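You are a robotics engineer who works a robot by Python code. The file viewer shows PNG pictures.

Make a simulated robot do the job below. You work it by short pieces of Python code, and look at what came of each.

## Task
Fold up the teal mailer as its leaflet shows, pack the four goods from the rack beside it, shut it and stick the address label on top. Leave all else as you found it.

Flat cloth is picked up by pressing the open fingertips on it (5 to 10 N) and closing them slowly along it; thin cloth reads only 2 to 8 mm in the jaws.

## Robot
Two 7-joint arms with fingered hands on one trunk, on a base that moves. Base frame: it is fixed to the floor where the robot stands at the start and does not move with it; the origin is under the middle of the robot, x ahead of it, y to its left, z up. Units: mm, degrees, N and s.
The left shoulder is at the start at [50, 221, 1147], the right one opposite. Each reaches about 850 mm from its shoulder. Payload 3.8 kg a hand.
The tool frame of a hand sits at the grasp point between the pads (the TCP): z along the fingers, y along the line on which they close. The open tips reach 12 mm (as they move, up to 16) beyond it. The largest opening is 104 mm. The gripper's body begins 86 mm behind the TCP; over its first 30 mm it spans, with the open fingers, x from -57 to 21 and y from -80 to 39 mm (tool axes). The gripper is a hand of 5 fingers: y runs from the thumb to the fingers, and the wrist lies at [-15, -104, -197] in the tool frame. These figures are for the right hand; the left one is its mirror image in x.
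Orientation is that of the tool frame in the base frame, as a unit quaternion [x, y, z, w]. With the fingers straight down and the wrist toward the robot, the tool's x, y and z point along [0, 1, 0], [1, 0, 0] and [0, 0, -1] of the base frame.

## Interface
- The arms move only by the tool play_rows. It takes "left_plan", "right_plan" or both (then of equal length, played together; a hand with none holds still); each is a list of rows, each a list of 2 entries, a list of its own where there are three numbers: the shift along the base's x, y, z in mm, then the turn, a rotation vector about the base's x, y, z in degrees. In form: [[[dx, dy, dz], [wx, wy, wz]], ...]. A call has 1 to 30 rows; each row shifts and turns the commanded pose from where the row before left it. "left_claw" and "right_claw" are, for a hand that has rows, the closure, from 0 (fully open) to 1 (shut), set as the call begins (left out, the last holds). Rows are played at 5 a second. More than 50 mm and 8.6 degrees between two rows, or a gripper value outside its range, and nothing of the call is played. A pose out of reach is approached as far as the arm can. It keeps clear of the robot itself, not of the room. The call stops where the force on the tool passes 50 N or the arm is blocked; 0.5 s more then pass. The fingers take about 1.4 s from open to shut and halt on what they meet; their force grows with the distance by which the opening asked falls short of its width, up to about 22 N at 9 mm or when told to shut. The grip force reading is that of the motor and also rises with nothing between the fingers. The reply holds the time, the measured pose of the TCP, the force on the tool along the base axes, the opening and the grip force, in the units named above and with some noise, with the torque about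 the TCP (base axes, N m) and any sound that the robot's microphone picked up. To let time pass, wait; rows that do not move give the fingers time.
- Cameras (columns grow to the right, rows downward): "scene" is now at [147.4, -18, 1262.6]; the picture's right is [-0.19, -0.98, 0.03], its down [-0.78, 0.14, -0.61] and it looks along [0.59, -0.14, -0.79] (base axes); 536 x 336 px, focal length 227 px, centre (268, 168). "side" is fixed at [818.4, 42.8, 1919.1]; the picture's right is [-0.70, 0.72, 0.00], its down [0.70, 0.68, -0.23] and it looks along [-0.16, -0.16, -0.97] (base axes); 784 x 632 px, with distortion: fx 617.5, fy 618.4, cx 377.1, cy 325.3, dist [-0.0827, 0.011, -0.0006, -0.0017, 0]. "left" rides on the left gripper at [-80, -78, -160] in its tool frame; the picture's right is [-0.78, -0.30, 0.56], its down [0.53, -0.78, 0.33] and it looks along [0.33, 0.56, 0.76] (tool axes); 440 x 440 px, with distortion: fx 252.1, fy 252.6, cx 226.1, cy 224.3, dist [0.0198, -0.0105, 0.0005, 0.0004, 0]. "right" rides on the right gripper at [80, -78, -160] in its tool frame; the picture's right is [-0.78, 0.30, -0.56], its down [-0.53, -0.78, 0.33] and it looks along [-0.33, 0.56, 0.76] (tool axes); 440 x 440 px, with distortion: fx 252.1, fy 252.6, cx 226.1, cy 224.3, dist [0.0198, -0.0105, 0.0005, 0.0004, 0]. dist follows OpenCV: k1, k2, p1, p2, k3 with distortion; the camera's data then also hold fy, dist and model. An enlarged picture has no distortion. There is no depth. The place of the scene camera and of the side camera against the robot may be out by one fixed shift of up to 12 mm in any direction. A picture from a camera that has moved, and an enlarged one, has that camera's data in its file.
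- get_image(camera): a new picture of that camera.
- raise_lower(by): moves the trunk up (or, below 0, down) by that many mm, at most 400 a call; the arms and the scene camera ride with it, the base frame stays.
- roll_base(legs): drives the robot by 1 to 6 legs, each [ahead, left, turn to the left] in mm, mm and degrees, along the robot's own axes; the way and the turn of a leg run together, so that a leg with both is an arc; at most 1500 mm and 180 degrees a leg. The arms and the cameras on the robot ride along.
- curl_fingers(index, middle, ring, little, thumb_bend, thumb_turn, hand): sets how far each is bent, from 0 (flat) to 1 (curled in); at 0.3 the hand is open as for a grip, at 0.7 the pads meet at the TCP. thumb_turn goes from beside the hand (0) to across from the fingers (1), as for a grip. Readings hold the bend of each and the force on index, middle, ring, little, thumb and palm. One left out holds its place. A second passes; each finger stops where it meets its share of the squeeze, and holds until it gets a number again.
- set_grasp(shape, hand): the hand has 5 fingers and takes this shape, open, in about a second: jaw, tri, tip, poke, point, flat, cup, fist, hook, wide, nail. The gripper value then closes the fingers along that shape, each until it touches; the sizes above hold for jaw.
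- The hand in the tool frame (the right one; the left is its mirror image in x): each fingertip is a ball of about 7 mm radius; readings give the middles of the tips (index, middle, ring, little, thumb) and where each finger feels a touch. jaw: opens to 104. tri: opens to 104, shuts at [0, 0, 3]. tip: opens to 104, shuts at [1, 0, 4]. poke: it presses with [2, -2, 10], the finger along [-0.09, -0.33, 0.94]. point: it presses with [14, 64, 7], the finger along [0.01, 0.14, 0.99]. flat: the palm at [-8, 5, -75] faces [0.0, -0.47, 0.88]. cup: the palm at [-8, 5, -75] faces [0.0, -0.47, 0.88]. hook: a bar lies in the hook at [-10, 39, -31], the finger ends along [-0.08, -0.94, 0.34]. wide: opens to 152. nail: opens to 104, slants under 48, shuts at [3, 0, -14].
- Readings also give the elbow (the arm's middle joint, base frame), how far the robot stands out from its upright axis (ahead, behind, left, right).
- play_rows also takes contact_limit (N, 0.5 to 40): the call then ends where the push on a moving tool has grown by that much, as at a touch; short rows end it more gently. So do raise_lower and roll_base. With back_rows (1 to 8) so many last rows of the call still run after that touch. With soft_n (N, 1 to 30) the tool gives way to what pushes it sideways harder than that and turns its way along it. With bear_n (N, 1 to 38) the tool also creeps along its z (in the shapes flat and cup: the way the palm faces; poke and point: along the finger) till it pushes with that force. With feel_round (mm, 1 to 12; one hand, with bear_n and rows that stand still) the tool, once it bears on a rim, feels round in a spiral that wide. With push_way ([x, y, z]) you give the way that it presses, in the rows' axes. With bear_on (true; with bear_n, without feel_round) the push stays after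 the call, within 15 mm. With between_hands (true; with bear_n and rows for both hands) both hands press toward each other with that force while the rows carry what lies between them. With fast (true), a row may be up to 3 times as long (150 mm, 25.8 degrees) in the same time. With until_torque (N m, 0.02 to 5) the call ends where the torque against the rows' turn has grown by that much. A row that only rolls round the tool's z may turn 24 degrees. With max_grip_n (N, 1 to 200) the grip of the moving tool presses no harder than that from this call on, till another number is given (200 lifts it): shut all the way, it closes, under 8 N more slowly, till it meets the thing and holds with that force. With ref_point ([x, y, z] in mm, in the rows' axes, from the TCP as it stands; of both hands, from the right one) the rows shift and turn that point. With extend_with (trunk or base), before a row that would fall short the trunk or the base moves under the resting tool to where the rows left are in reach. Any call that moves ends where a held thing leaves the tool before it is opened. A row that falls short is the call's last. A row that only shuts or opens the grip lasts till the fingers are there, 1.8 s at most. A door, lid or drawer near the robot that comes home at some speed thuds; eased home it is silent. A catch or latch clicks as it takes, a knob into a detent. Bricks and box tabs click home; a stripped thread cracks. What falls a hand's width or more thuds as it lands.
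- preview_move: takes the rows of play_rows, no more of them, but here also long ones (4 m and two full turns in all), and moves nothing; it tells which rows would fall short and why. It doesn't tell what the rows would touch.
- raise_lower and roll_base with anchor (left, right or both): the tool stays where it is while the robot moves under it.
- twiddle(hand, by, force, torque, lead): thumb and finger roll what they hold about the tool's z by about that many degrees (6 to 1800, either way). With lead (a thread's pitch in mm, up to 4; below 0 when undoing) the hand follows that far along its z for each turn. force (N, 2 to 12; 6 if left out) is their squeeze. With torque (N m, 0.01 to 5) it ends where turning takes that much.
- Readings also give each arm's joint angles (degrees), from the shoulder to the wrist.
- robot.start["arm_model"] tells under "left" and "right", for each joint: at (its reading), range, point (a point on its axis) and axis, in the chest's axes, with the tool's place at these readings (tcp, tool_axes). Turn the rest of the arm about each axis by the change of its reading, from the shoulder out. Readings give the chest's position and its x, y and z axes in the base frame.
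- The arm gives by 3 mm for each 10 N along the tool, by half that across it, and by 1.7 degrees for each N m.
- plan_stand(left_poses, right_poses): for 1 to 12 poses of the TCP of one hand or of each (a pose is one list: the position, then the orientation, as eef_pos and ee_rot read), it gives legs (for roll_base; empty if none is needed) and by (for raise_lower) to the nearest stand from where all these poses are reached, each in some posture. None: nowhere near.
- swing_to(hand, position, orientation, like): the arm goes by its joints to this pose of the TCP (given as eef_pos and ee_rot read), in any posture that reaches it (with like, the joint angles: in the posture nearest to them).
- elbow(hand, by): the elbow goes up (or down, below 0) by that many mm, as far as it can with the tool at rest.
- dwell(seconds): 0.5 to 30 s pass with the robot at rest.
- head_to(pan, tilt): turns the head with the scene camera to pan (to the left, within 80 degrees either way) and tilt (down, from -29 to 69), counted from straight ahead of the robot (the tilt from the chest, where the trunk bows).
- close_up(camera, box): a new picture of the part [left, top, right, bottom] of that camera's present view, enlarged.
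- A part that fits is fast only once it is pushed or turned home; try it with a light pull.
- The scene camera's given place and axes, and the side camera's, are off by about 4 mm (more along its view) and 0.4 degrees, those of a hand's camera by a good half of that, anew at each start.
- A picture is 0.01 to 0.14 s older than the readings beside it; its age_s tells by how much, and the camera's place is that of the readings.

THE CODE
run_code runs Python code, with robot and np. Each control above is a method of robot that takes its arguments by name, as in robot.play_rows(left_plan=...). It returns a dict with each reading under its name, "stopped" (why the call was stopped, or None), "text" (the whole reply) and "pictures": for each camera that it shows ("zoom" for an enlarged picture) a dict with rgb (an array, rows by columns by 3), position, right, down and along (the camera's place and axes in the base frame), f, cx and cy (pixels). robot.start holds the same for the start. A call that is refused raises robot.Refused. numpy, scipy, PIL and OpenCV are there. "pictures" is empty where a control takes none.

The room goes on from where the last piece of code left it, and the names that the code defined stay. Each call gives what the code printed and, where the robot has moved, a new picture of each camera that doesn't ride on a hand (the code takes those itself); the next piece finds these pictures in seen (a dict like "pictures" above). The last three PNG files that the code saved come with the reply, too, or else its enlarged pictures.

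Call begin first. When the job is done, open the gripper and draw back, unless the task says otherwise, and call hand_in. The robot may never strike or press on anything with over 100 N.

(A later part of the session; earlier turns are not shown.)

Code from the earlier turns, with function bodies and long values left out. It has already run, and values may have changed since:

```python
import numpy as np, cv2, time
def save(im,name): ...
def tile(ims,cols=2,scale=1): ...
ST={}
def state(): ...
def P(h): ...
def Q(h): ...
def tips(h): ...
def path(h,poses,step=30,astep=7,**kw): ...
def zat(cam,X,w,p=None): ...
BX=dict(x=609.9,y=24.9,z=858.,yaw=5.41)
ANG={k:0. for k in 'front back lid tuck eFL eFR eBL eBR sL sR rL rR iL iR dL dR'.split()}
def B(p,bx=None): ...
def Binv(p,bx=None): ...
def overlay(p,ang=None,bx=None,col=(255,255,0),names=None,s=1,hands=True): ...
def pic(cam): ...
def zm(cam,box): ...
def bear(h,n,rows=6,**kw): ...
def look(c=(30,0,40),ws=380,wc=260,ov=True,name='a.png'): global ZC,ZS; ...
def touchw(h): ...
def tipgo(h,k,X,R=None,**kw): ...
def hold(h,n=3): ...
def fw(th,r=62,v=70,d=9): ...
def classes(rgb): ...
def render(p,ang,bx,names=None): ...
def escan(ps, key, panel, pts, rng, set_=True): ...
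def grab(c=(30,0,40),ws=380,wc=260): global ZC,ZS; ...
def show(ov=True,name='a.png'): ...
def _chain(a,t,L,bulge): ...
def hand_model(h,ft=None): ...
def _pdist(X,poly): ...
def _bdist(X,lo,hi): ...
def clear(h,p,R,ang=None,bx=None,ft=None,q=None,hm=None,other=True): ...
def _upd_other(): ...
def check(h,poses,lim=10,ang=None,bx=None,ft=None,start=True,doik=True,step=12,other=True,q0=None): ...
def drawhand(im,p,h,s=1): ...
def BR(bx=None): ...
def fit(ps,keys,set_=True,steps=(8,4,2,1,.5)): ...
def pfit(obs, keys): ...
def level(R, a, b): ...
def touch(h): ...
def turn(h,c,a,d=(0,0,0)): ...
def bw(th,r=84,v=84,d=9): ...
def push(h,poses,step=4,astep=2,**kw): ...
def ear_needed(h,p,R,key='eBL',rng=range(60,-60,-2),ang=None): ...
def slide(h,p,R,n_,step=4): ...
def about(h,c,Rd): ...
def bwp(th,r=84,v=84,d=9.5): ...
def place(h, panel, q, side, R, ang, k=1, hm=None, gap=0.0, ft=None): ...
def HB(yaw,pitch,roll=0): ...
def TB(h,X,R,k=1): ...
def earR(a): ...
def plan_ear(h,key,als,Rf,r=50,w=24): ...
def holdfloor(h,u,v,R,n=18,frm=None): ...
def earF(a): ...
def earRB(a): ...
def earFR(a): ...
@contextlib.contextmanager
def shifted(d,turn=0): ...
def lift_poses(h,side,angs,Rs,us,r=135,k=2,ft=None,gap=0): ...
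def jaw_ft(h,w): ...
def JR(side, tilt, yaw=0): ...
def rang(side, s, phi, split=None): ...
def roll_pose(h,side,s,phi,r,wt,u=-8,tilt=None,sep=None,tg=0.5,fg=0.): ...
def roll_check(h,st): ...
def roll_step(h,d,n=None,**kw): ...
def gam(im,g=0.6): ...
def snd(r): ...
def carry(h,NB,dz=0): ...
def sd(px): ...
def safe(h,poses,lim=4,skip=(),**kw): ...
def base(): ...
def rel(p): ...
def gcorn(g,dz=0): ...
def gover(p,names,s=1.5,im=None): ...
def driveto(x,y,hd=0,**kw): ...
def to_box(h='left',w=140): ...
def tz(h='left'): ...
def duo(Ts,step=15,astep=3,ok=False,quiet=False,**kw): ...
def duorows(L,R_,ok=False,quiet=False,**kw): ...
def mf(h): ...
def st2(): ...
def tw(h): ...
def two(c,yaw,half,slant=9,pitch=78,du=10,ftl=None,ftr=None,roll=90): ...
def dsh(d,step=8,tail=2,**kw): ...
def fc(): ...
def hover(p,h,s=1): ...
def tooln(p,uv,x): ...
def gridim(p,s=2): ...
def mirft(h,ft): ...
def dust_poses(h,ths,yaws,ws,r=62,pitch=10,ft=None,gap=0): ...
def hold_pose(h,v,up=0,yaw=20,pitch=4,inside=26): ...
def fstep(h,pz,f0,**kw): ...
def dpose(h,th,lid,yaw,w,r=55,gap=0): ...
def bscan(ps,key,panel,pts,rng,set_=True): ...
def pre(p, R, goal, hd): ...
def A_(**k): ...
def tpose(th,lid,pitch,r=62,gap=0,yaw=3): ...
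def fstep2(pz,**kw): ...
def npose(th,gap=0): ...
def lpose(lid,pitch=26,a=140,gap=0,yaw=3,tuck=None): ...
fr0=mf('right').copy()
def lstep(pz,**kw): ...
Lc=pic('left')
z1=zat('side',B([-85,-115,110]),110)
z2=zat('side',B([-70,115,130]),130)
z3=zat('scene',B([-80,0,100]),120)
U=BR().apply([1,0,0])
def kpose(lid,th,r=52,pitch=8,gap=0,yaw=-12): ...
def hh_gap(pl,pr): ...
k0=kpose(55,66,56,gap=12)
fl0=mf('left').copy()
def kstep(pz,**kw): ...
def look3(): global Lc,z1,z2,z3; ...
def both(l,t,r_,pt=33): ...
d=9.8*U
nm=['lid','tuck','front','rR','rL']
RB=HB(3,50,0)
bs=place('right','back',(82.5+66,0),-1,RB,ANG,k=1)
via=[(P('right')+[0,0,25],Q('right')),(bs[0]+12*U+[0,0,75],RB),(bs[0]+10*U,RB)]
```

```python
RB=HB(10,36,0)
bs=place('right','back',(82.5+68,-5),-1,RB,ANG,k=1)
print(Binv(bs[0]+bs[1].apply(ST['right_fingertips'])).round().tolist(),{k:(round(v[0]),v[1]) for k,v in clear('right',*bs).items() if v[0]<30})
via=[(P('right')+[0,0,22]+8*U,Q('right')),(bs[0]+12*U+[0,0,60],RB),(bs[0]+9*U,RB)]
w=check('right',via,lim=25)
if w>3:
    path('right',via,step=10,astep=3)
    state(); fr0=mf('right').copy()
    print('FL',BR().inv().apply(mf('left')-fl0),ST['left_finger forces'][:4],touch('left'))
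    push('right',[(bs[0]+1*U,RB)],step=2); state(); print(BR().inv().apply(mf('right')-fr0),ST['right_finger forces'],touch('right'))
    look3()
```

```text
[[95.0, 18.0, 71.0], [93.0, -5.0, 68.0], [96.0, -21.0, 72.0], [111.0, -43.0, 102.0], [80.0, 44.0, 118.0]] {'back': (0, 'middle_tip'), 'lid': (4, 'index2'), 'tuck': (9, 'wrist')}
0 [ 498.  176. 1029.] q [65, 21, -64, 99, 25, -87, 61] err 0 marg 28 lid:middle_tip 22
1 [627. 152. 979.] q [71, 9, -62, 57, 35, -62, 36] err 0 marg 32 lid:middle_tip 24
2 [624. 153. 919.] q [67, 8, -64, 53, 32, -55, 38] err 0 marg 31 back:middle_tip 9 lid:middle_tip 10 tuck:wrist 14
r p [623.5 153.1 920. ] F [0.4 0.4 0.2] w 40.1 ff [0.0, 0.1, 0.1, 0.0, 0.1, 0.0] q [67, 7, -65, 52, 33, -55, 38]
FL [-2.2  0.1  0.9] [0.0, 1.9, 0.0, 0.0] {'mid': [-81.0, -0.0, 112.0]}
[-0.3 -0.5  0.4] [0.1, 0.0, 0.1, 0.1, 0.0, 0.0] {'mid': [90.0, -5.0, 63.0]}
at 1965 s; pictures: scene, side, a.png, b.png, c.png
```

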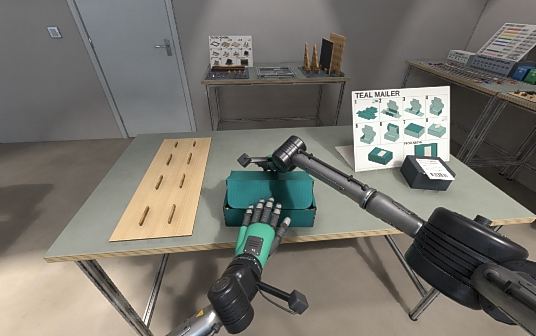

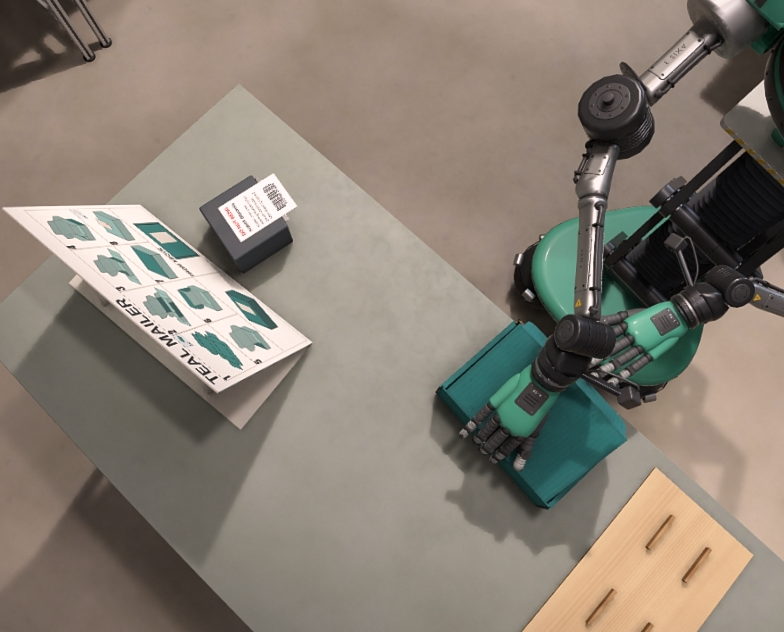

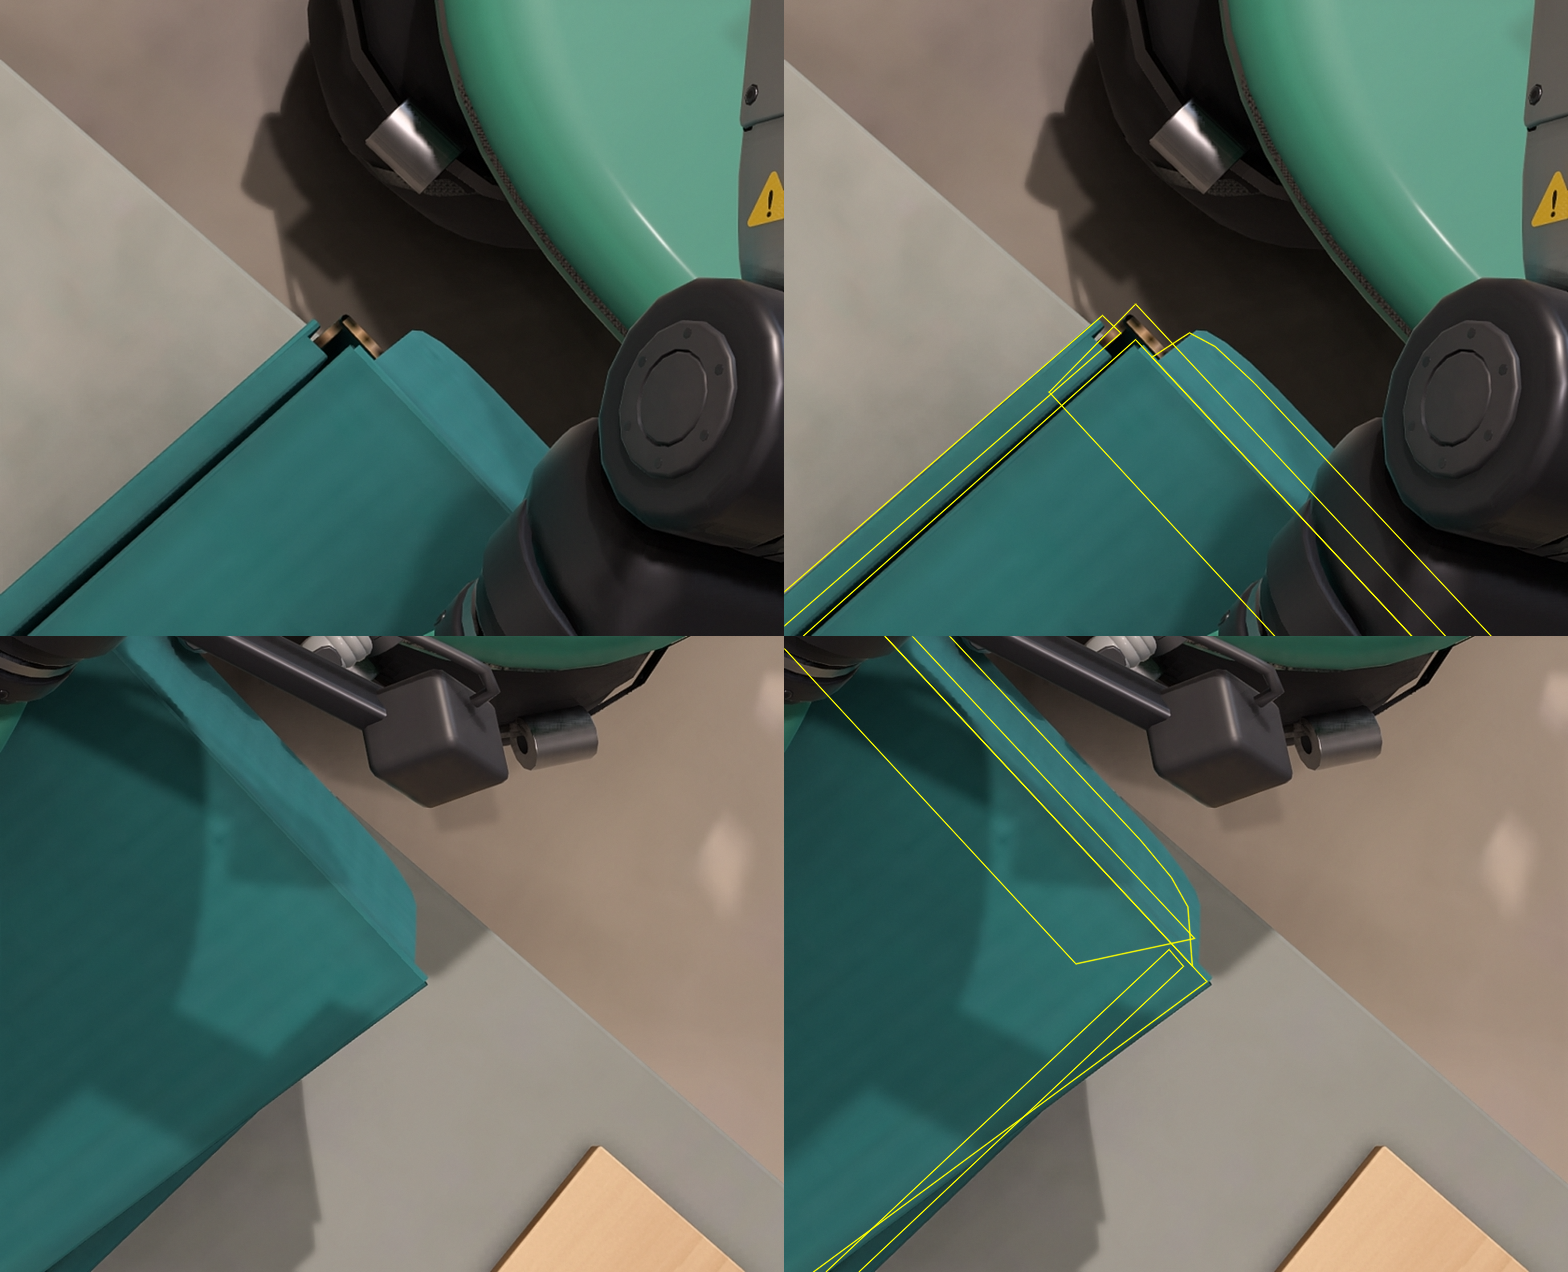

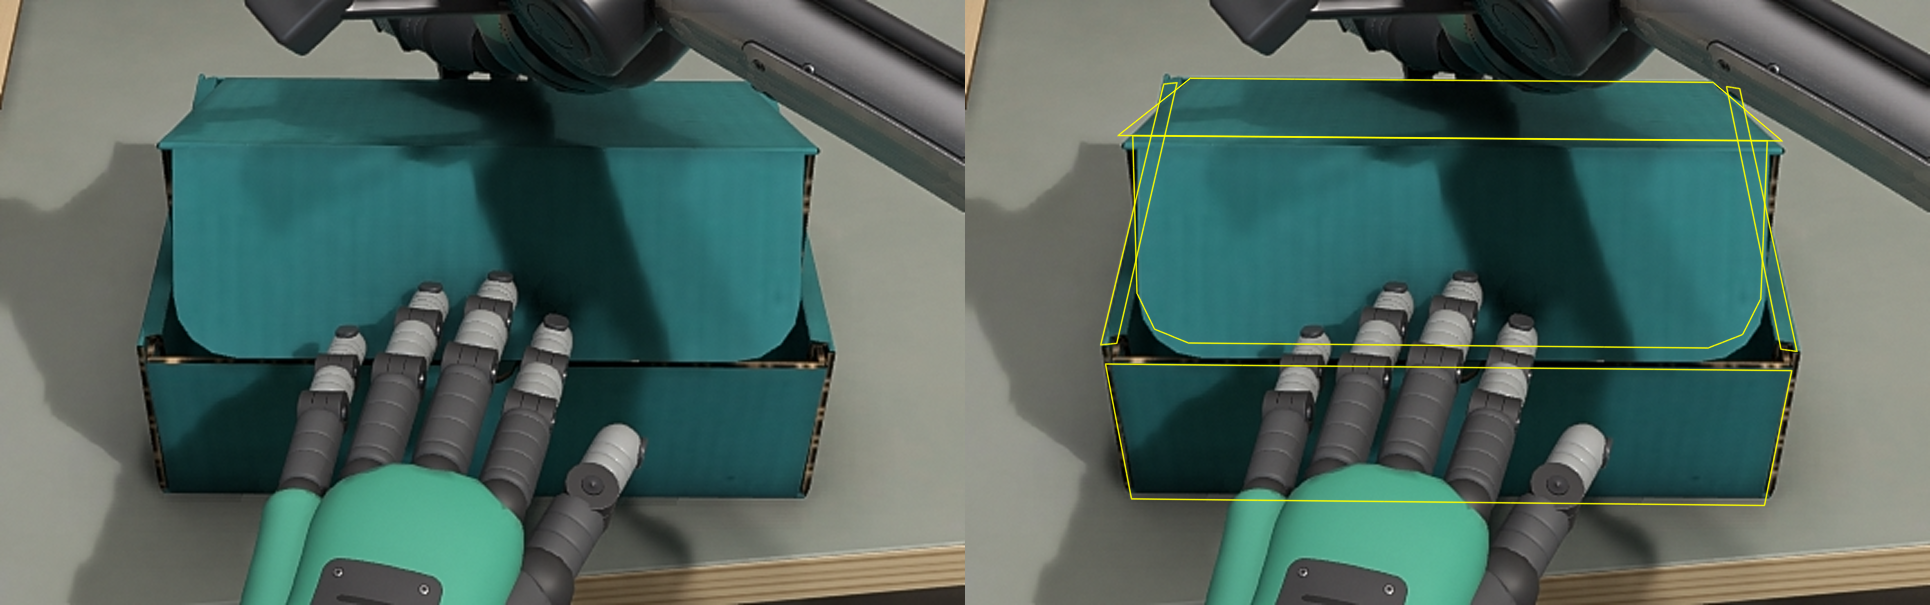

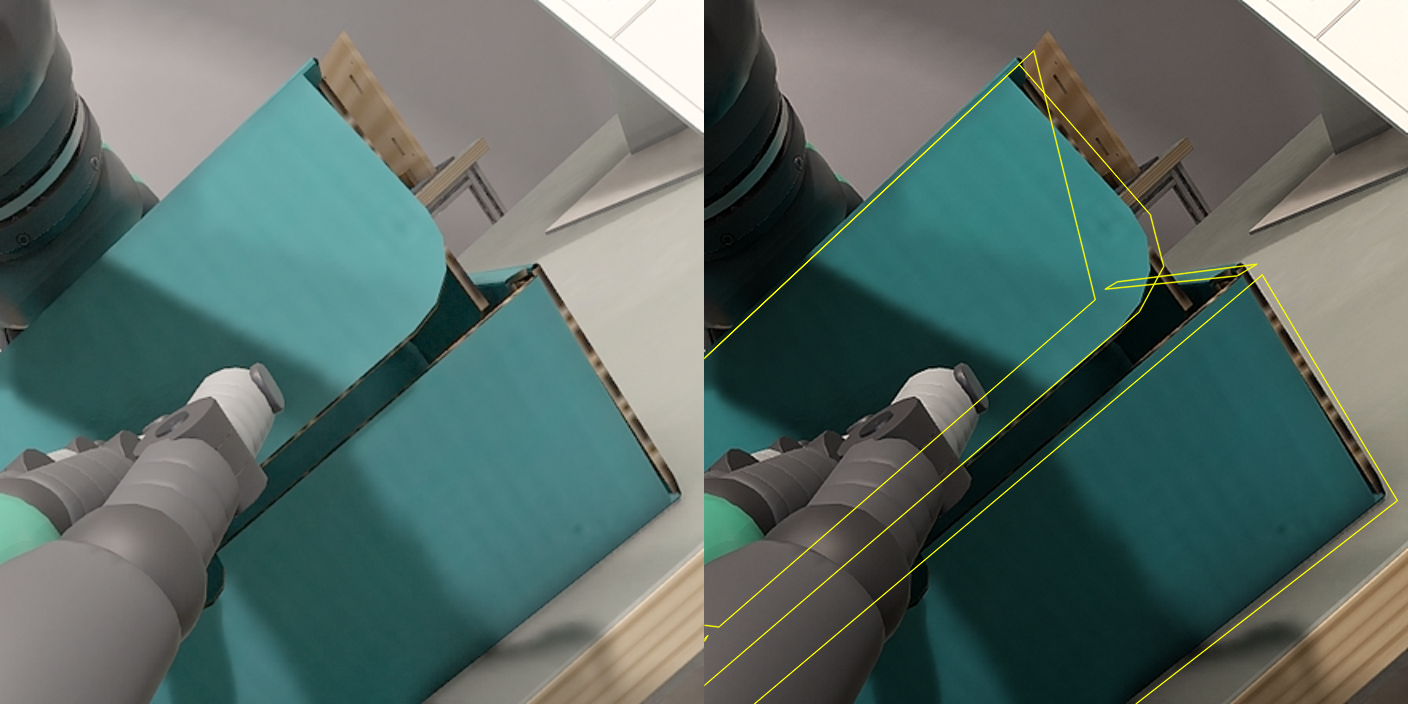

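```python
d=3*U; BX['x']+=d[0]; BX['y']+=d[1]
push('right',[(P('right')-1.0*U,RB)],step=1)
pl0=P('left').copy(); Rl=HB(-12,8,0)
kstep((pl0+5*U,Rl),step=2); kstep((pl0+10.5*U,Rl),step=2)
ANG.update(lid=62,tuck=97); look3()
```

```text
FL [-2.9 -0.   1.6] [0.0, 2.9, 0.0, 0.1] {'mid': [-79.0, -1.0, 114.0]} FR [ 0.1 -0.   0.5] [0.2, 0.1, 0.1]
FL [-2.9 -0.3  1.9] [0.1, 3.5, 0.1, 0.0] {'mid': [-73.0, 2.0, 121.0]} FR [ 0.7 -0.5 -0.2] [0.4, 0.5, 0.1]
at 1969 s; pictures: scene, side, a.png, b.png, c.png
```

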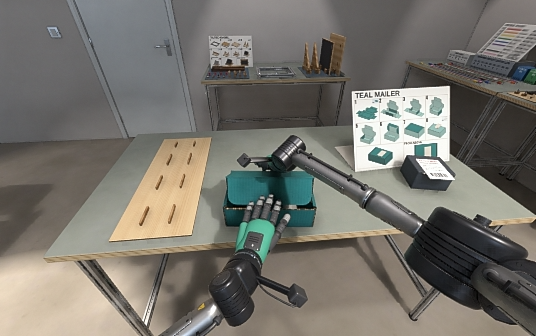

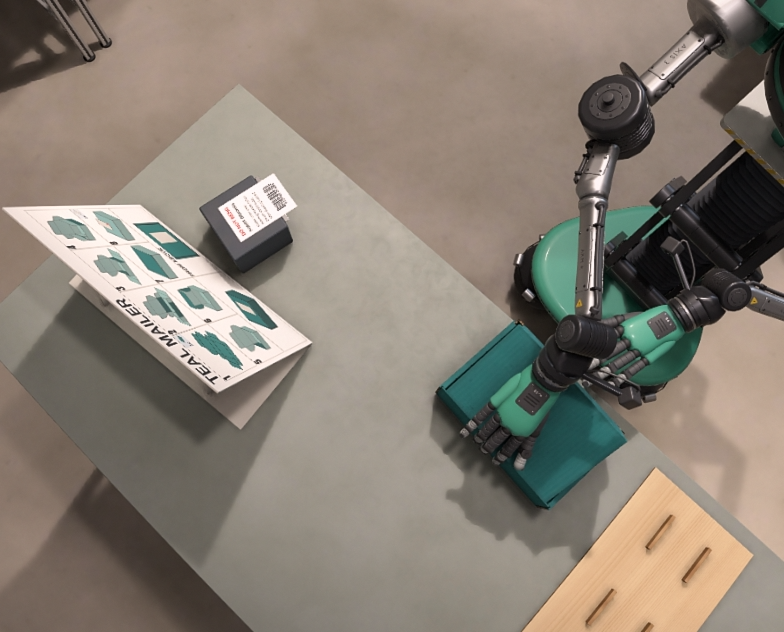

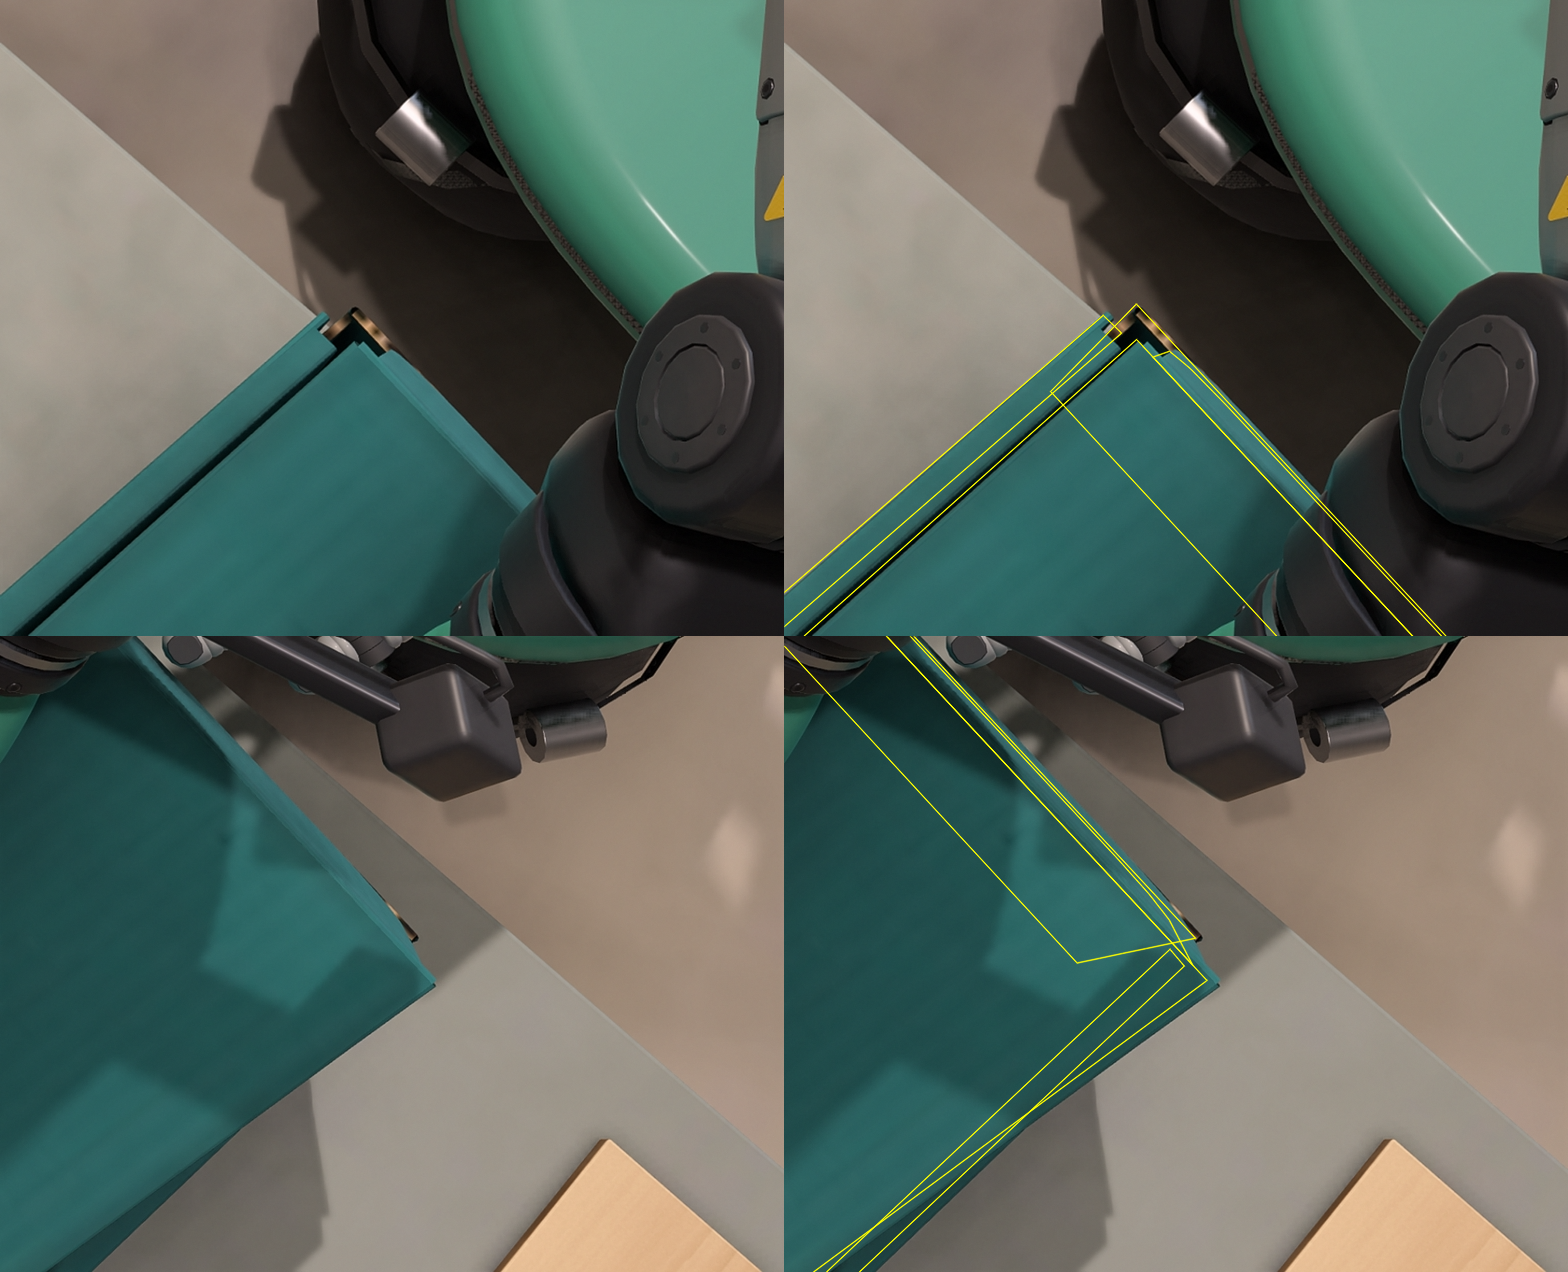

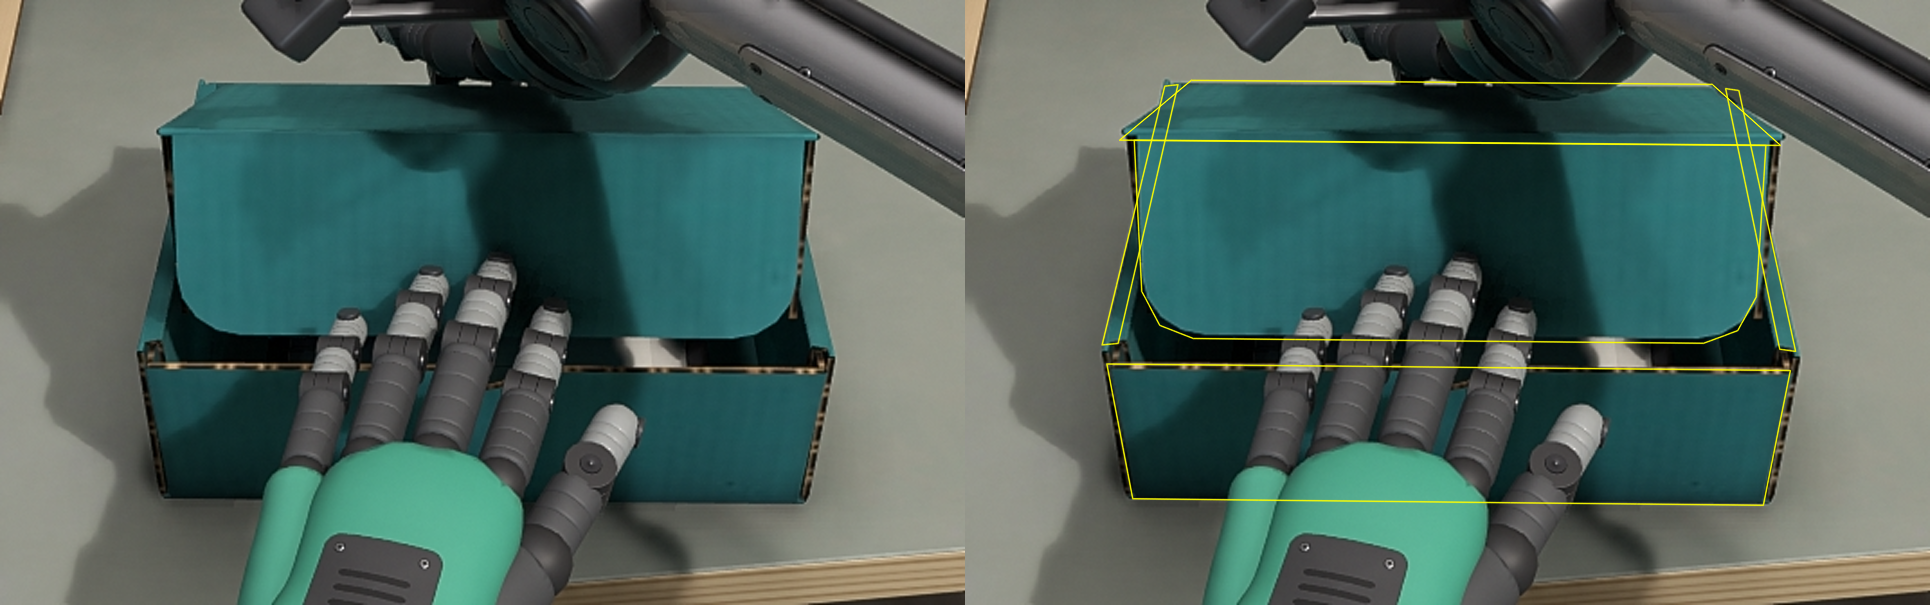

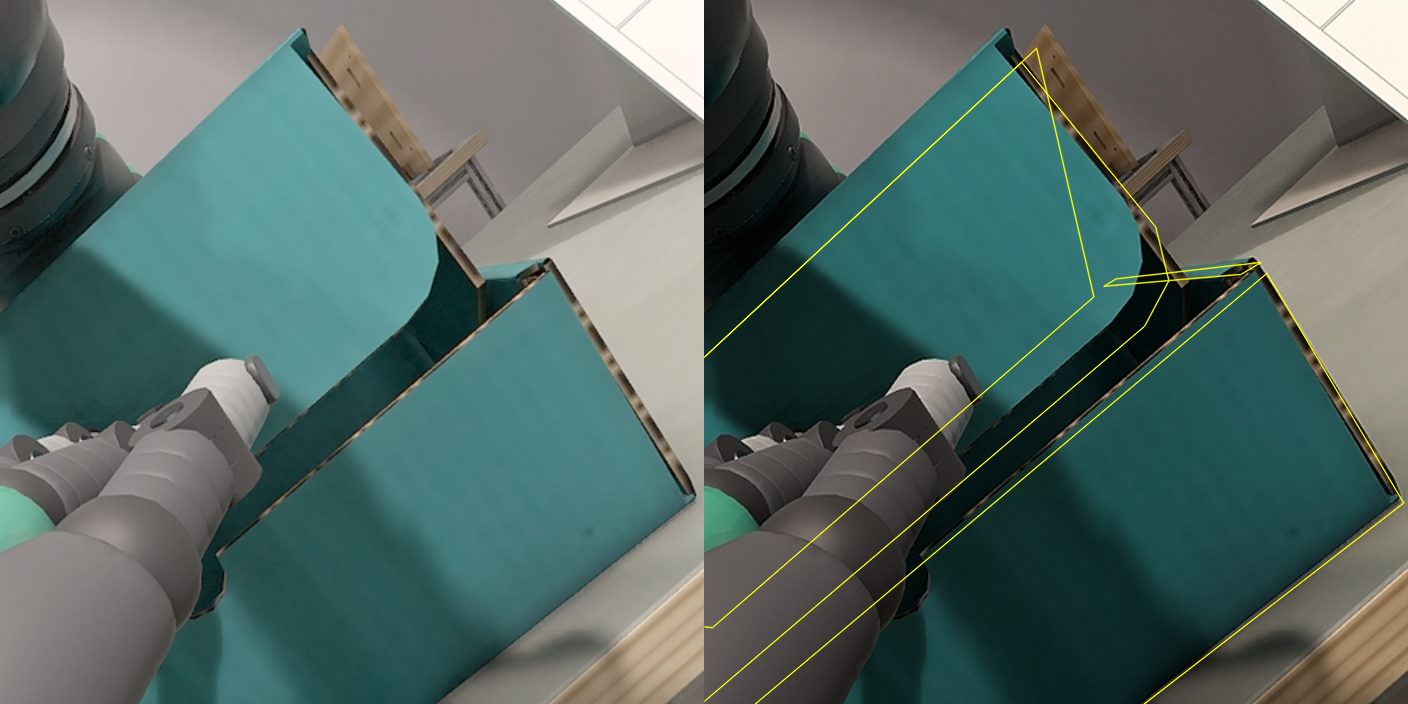

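```python
pl1=P('left').copy(); print(Binv(tips('left')).round())
kstep((pl1-1.3*U+[0,0,-7],Rl),step=2); kstep((pl1-2.3*U+[0,0,-14],Rl),step=2)
ANG.update(lid=65,tuck=98); look3()
```

```text
[[ -96.  -19.  113.]
 [ -80.   -0.  120.]
 [ -86.   23.  118.]
 [-105.   50.  117.]
 [-147.  -40.  116.]]
FL [-2.3 -0.9  1.2] [0.0, 2.4, 0.5, 0.0] {'mid': [-74.0, 1.0, 121.0], 'ring': [-79.0, 24.0, 107.0]} FR [ 0.6 -0.2 -0.2] [0.3, 0.2, 0.0]
FL [-2.5 -0.3  1.1] [0.1, 2.3, 0.1, 0.1] {'mid': [-76.0, 3.0, 106.0]} FR [ 0.9 -0.1 -0.2] [0.1, 0.5, 0.0]
at 1973 s; pictures: scene, side, a.png, b.png, c.png
```

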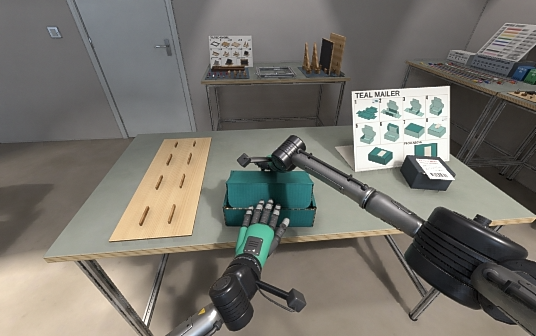

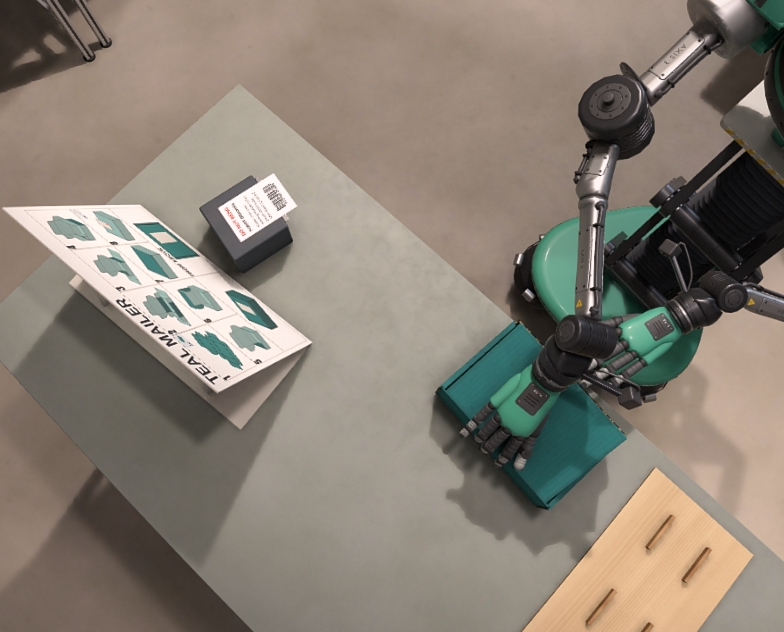

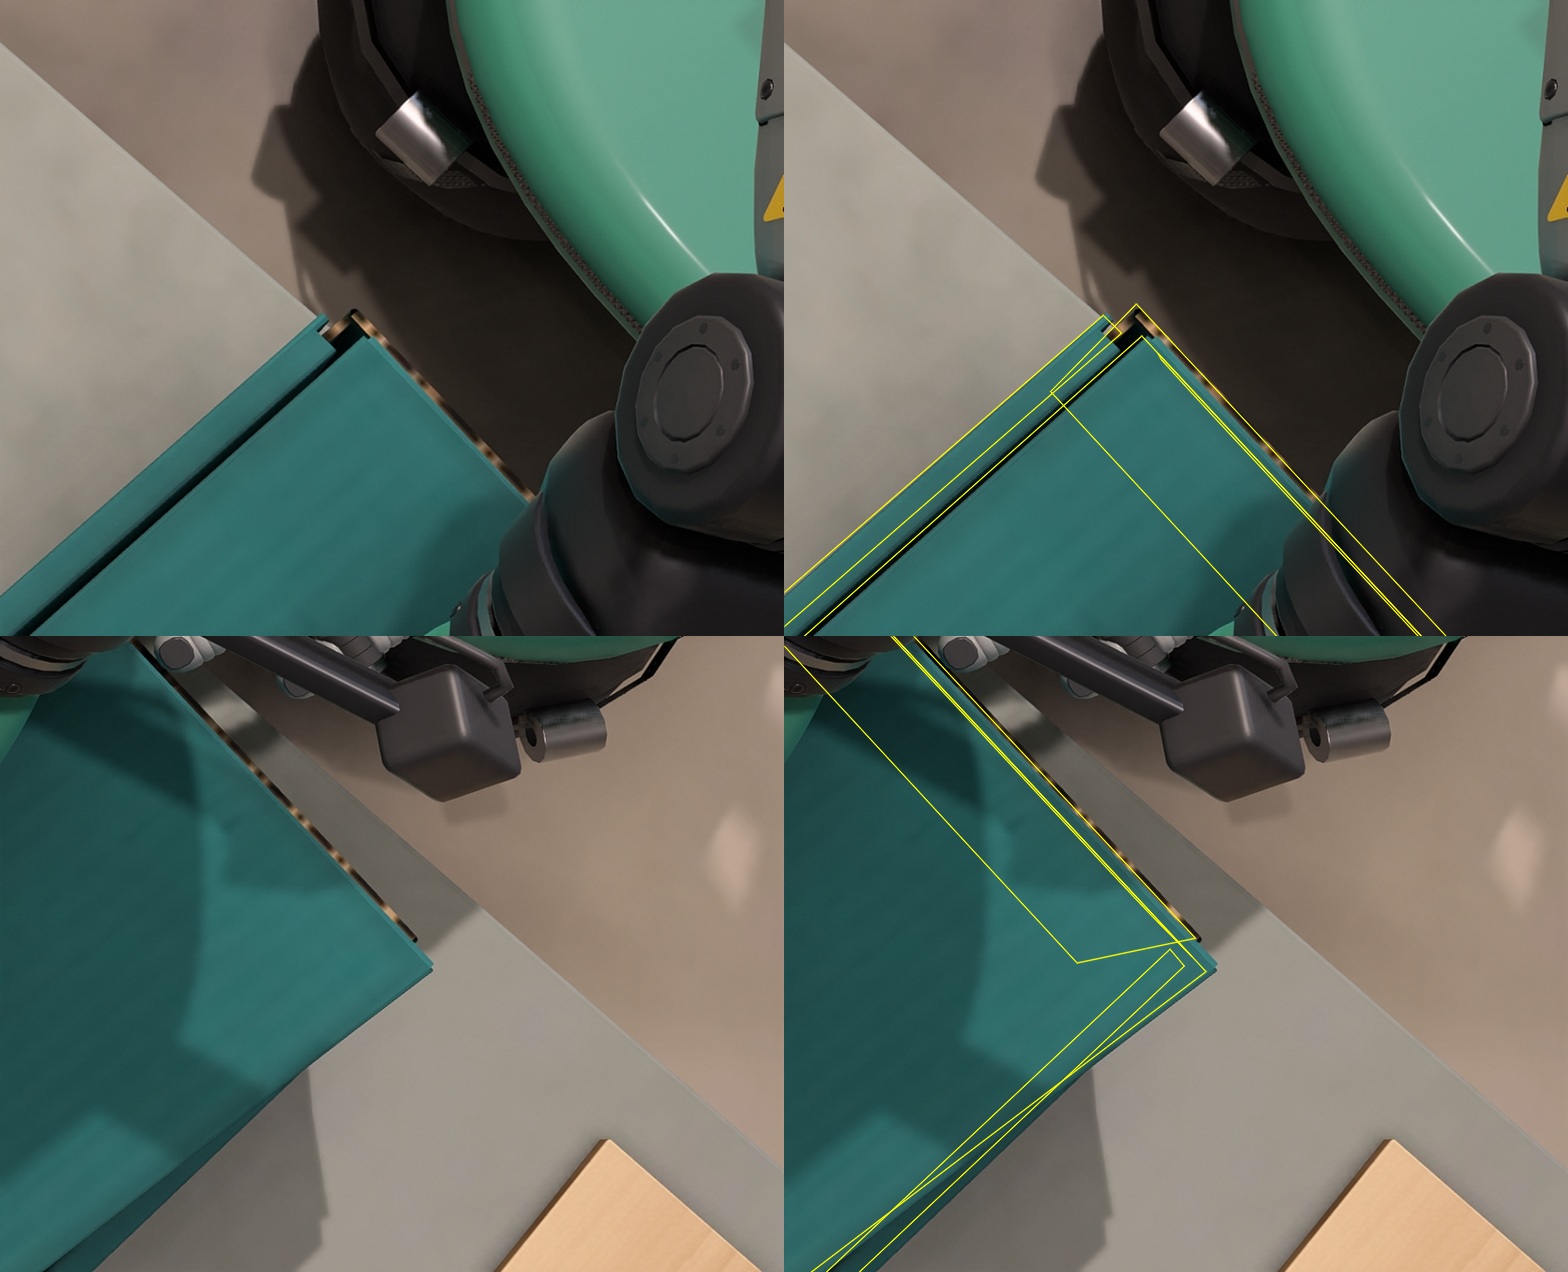

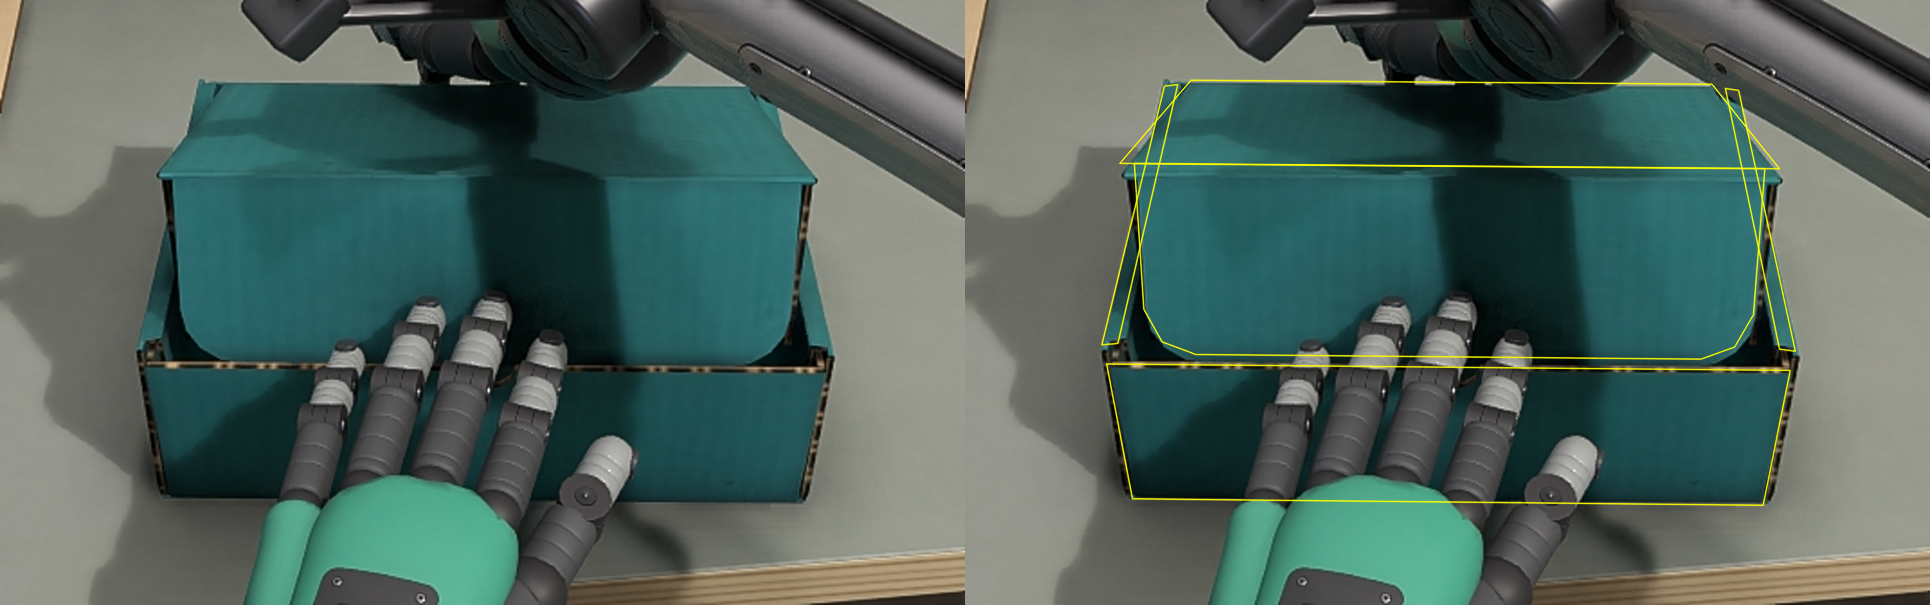

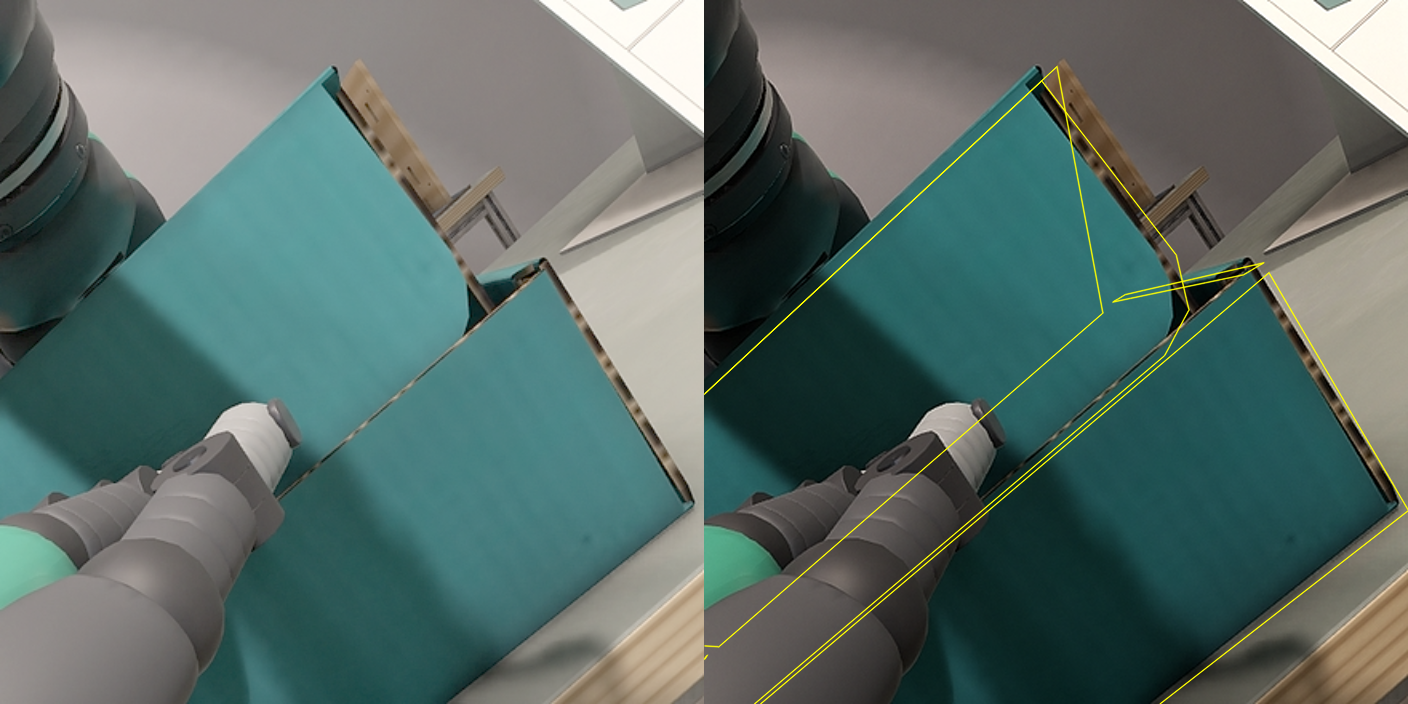

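```python
kstep((pl1-4.3*U+[0,0,-21],Rl),step=2)
ANG.update(lid=68.5,tuck=96)
pr=lpose(68.5,33,130,gap=6)
via=[(P('right')+9*U,Q('right')),(P('right')+9*U+[0,0,55],Q('right')),(pr[0]+[0,0,15],pr[1]),pr]
w=check('right',via,lim=12)
path('right',via,step=8,astep=3)
state(); print('FL',BR().inv().apply(mf('left')-fl0),ST['left_finger forces'][:4],touch('left'))
look3()
```

```text
FL [-2.6  0.3  1.3] [0.0, 2.8, 0.0, 0.1] {'mid': [-76.0, 2.0, 102.0]} FR [ 0.5 -1.1 -0.2] [0.3, 0.0, 0.0]
0 [624. 152. 917.] q [67, 7, -65, 52, 33, -55, 37] err 0 marg 30 back:middle_tip 7 lid:index2 11
1 [624. 152. 972.] q [71, 9, -63, 57, 35, -62, 37] err 0 marg 32 back:middle_tip 7 lid:middle_tip 8
2 [ 497.  180. 1007.] q [63, 21, -65, 99, 23, -85, 62] err 0 marg 30 
3 [497. 180. 992.] q [62, 21, -66, 98, 22, -84, 62] err 0 marg 31 lid:middle_tip 6
r p [498.4 179.9 993.5] F [ 0.3  0.6 -0.2] w 33.3 ff [0.0, 0.1, 0.0, 0.1, 0.0, 0.1] q [62, 21, -66, 98, 22, -84, 63]
FL [-2.2  0.3  1.1] [0.0, 2.5, 0.0, 0.0] {'mid': [-76.0, 2.0, 102.0]}
at 1981 s; pictures: scene, side, a.png, b.png, c.png
```

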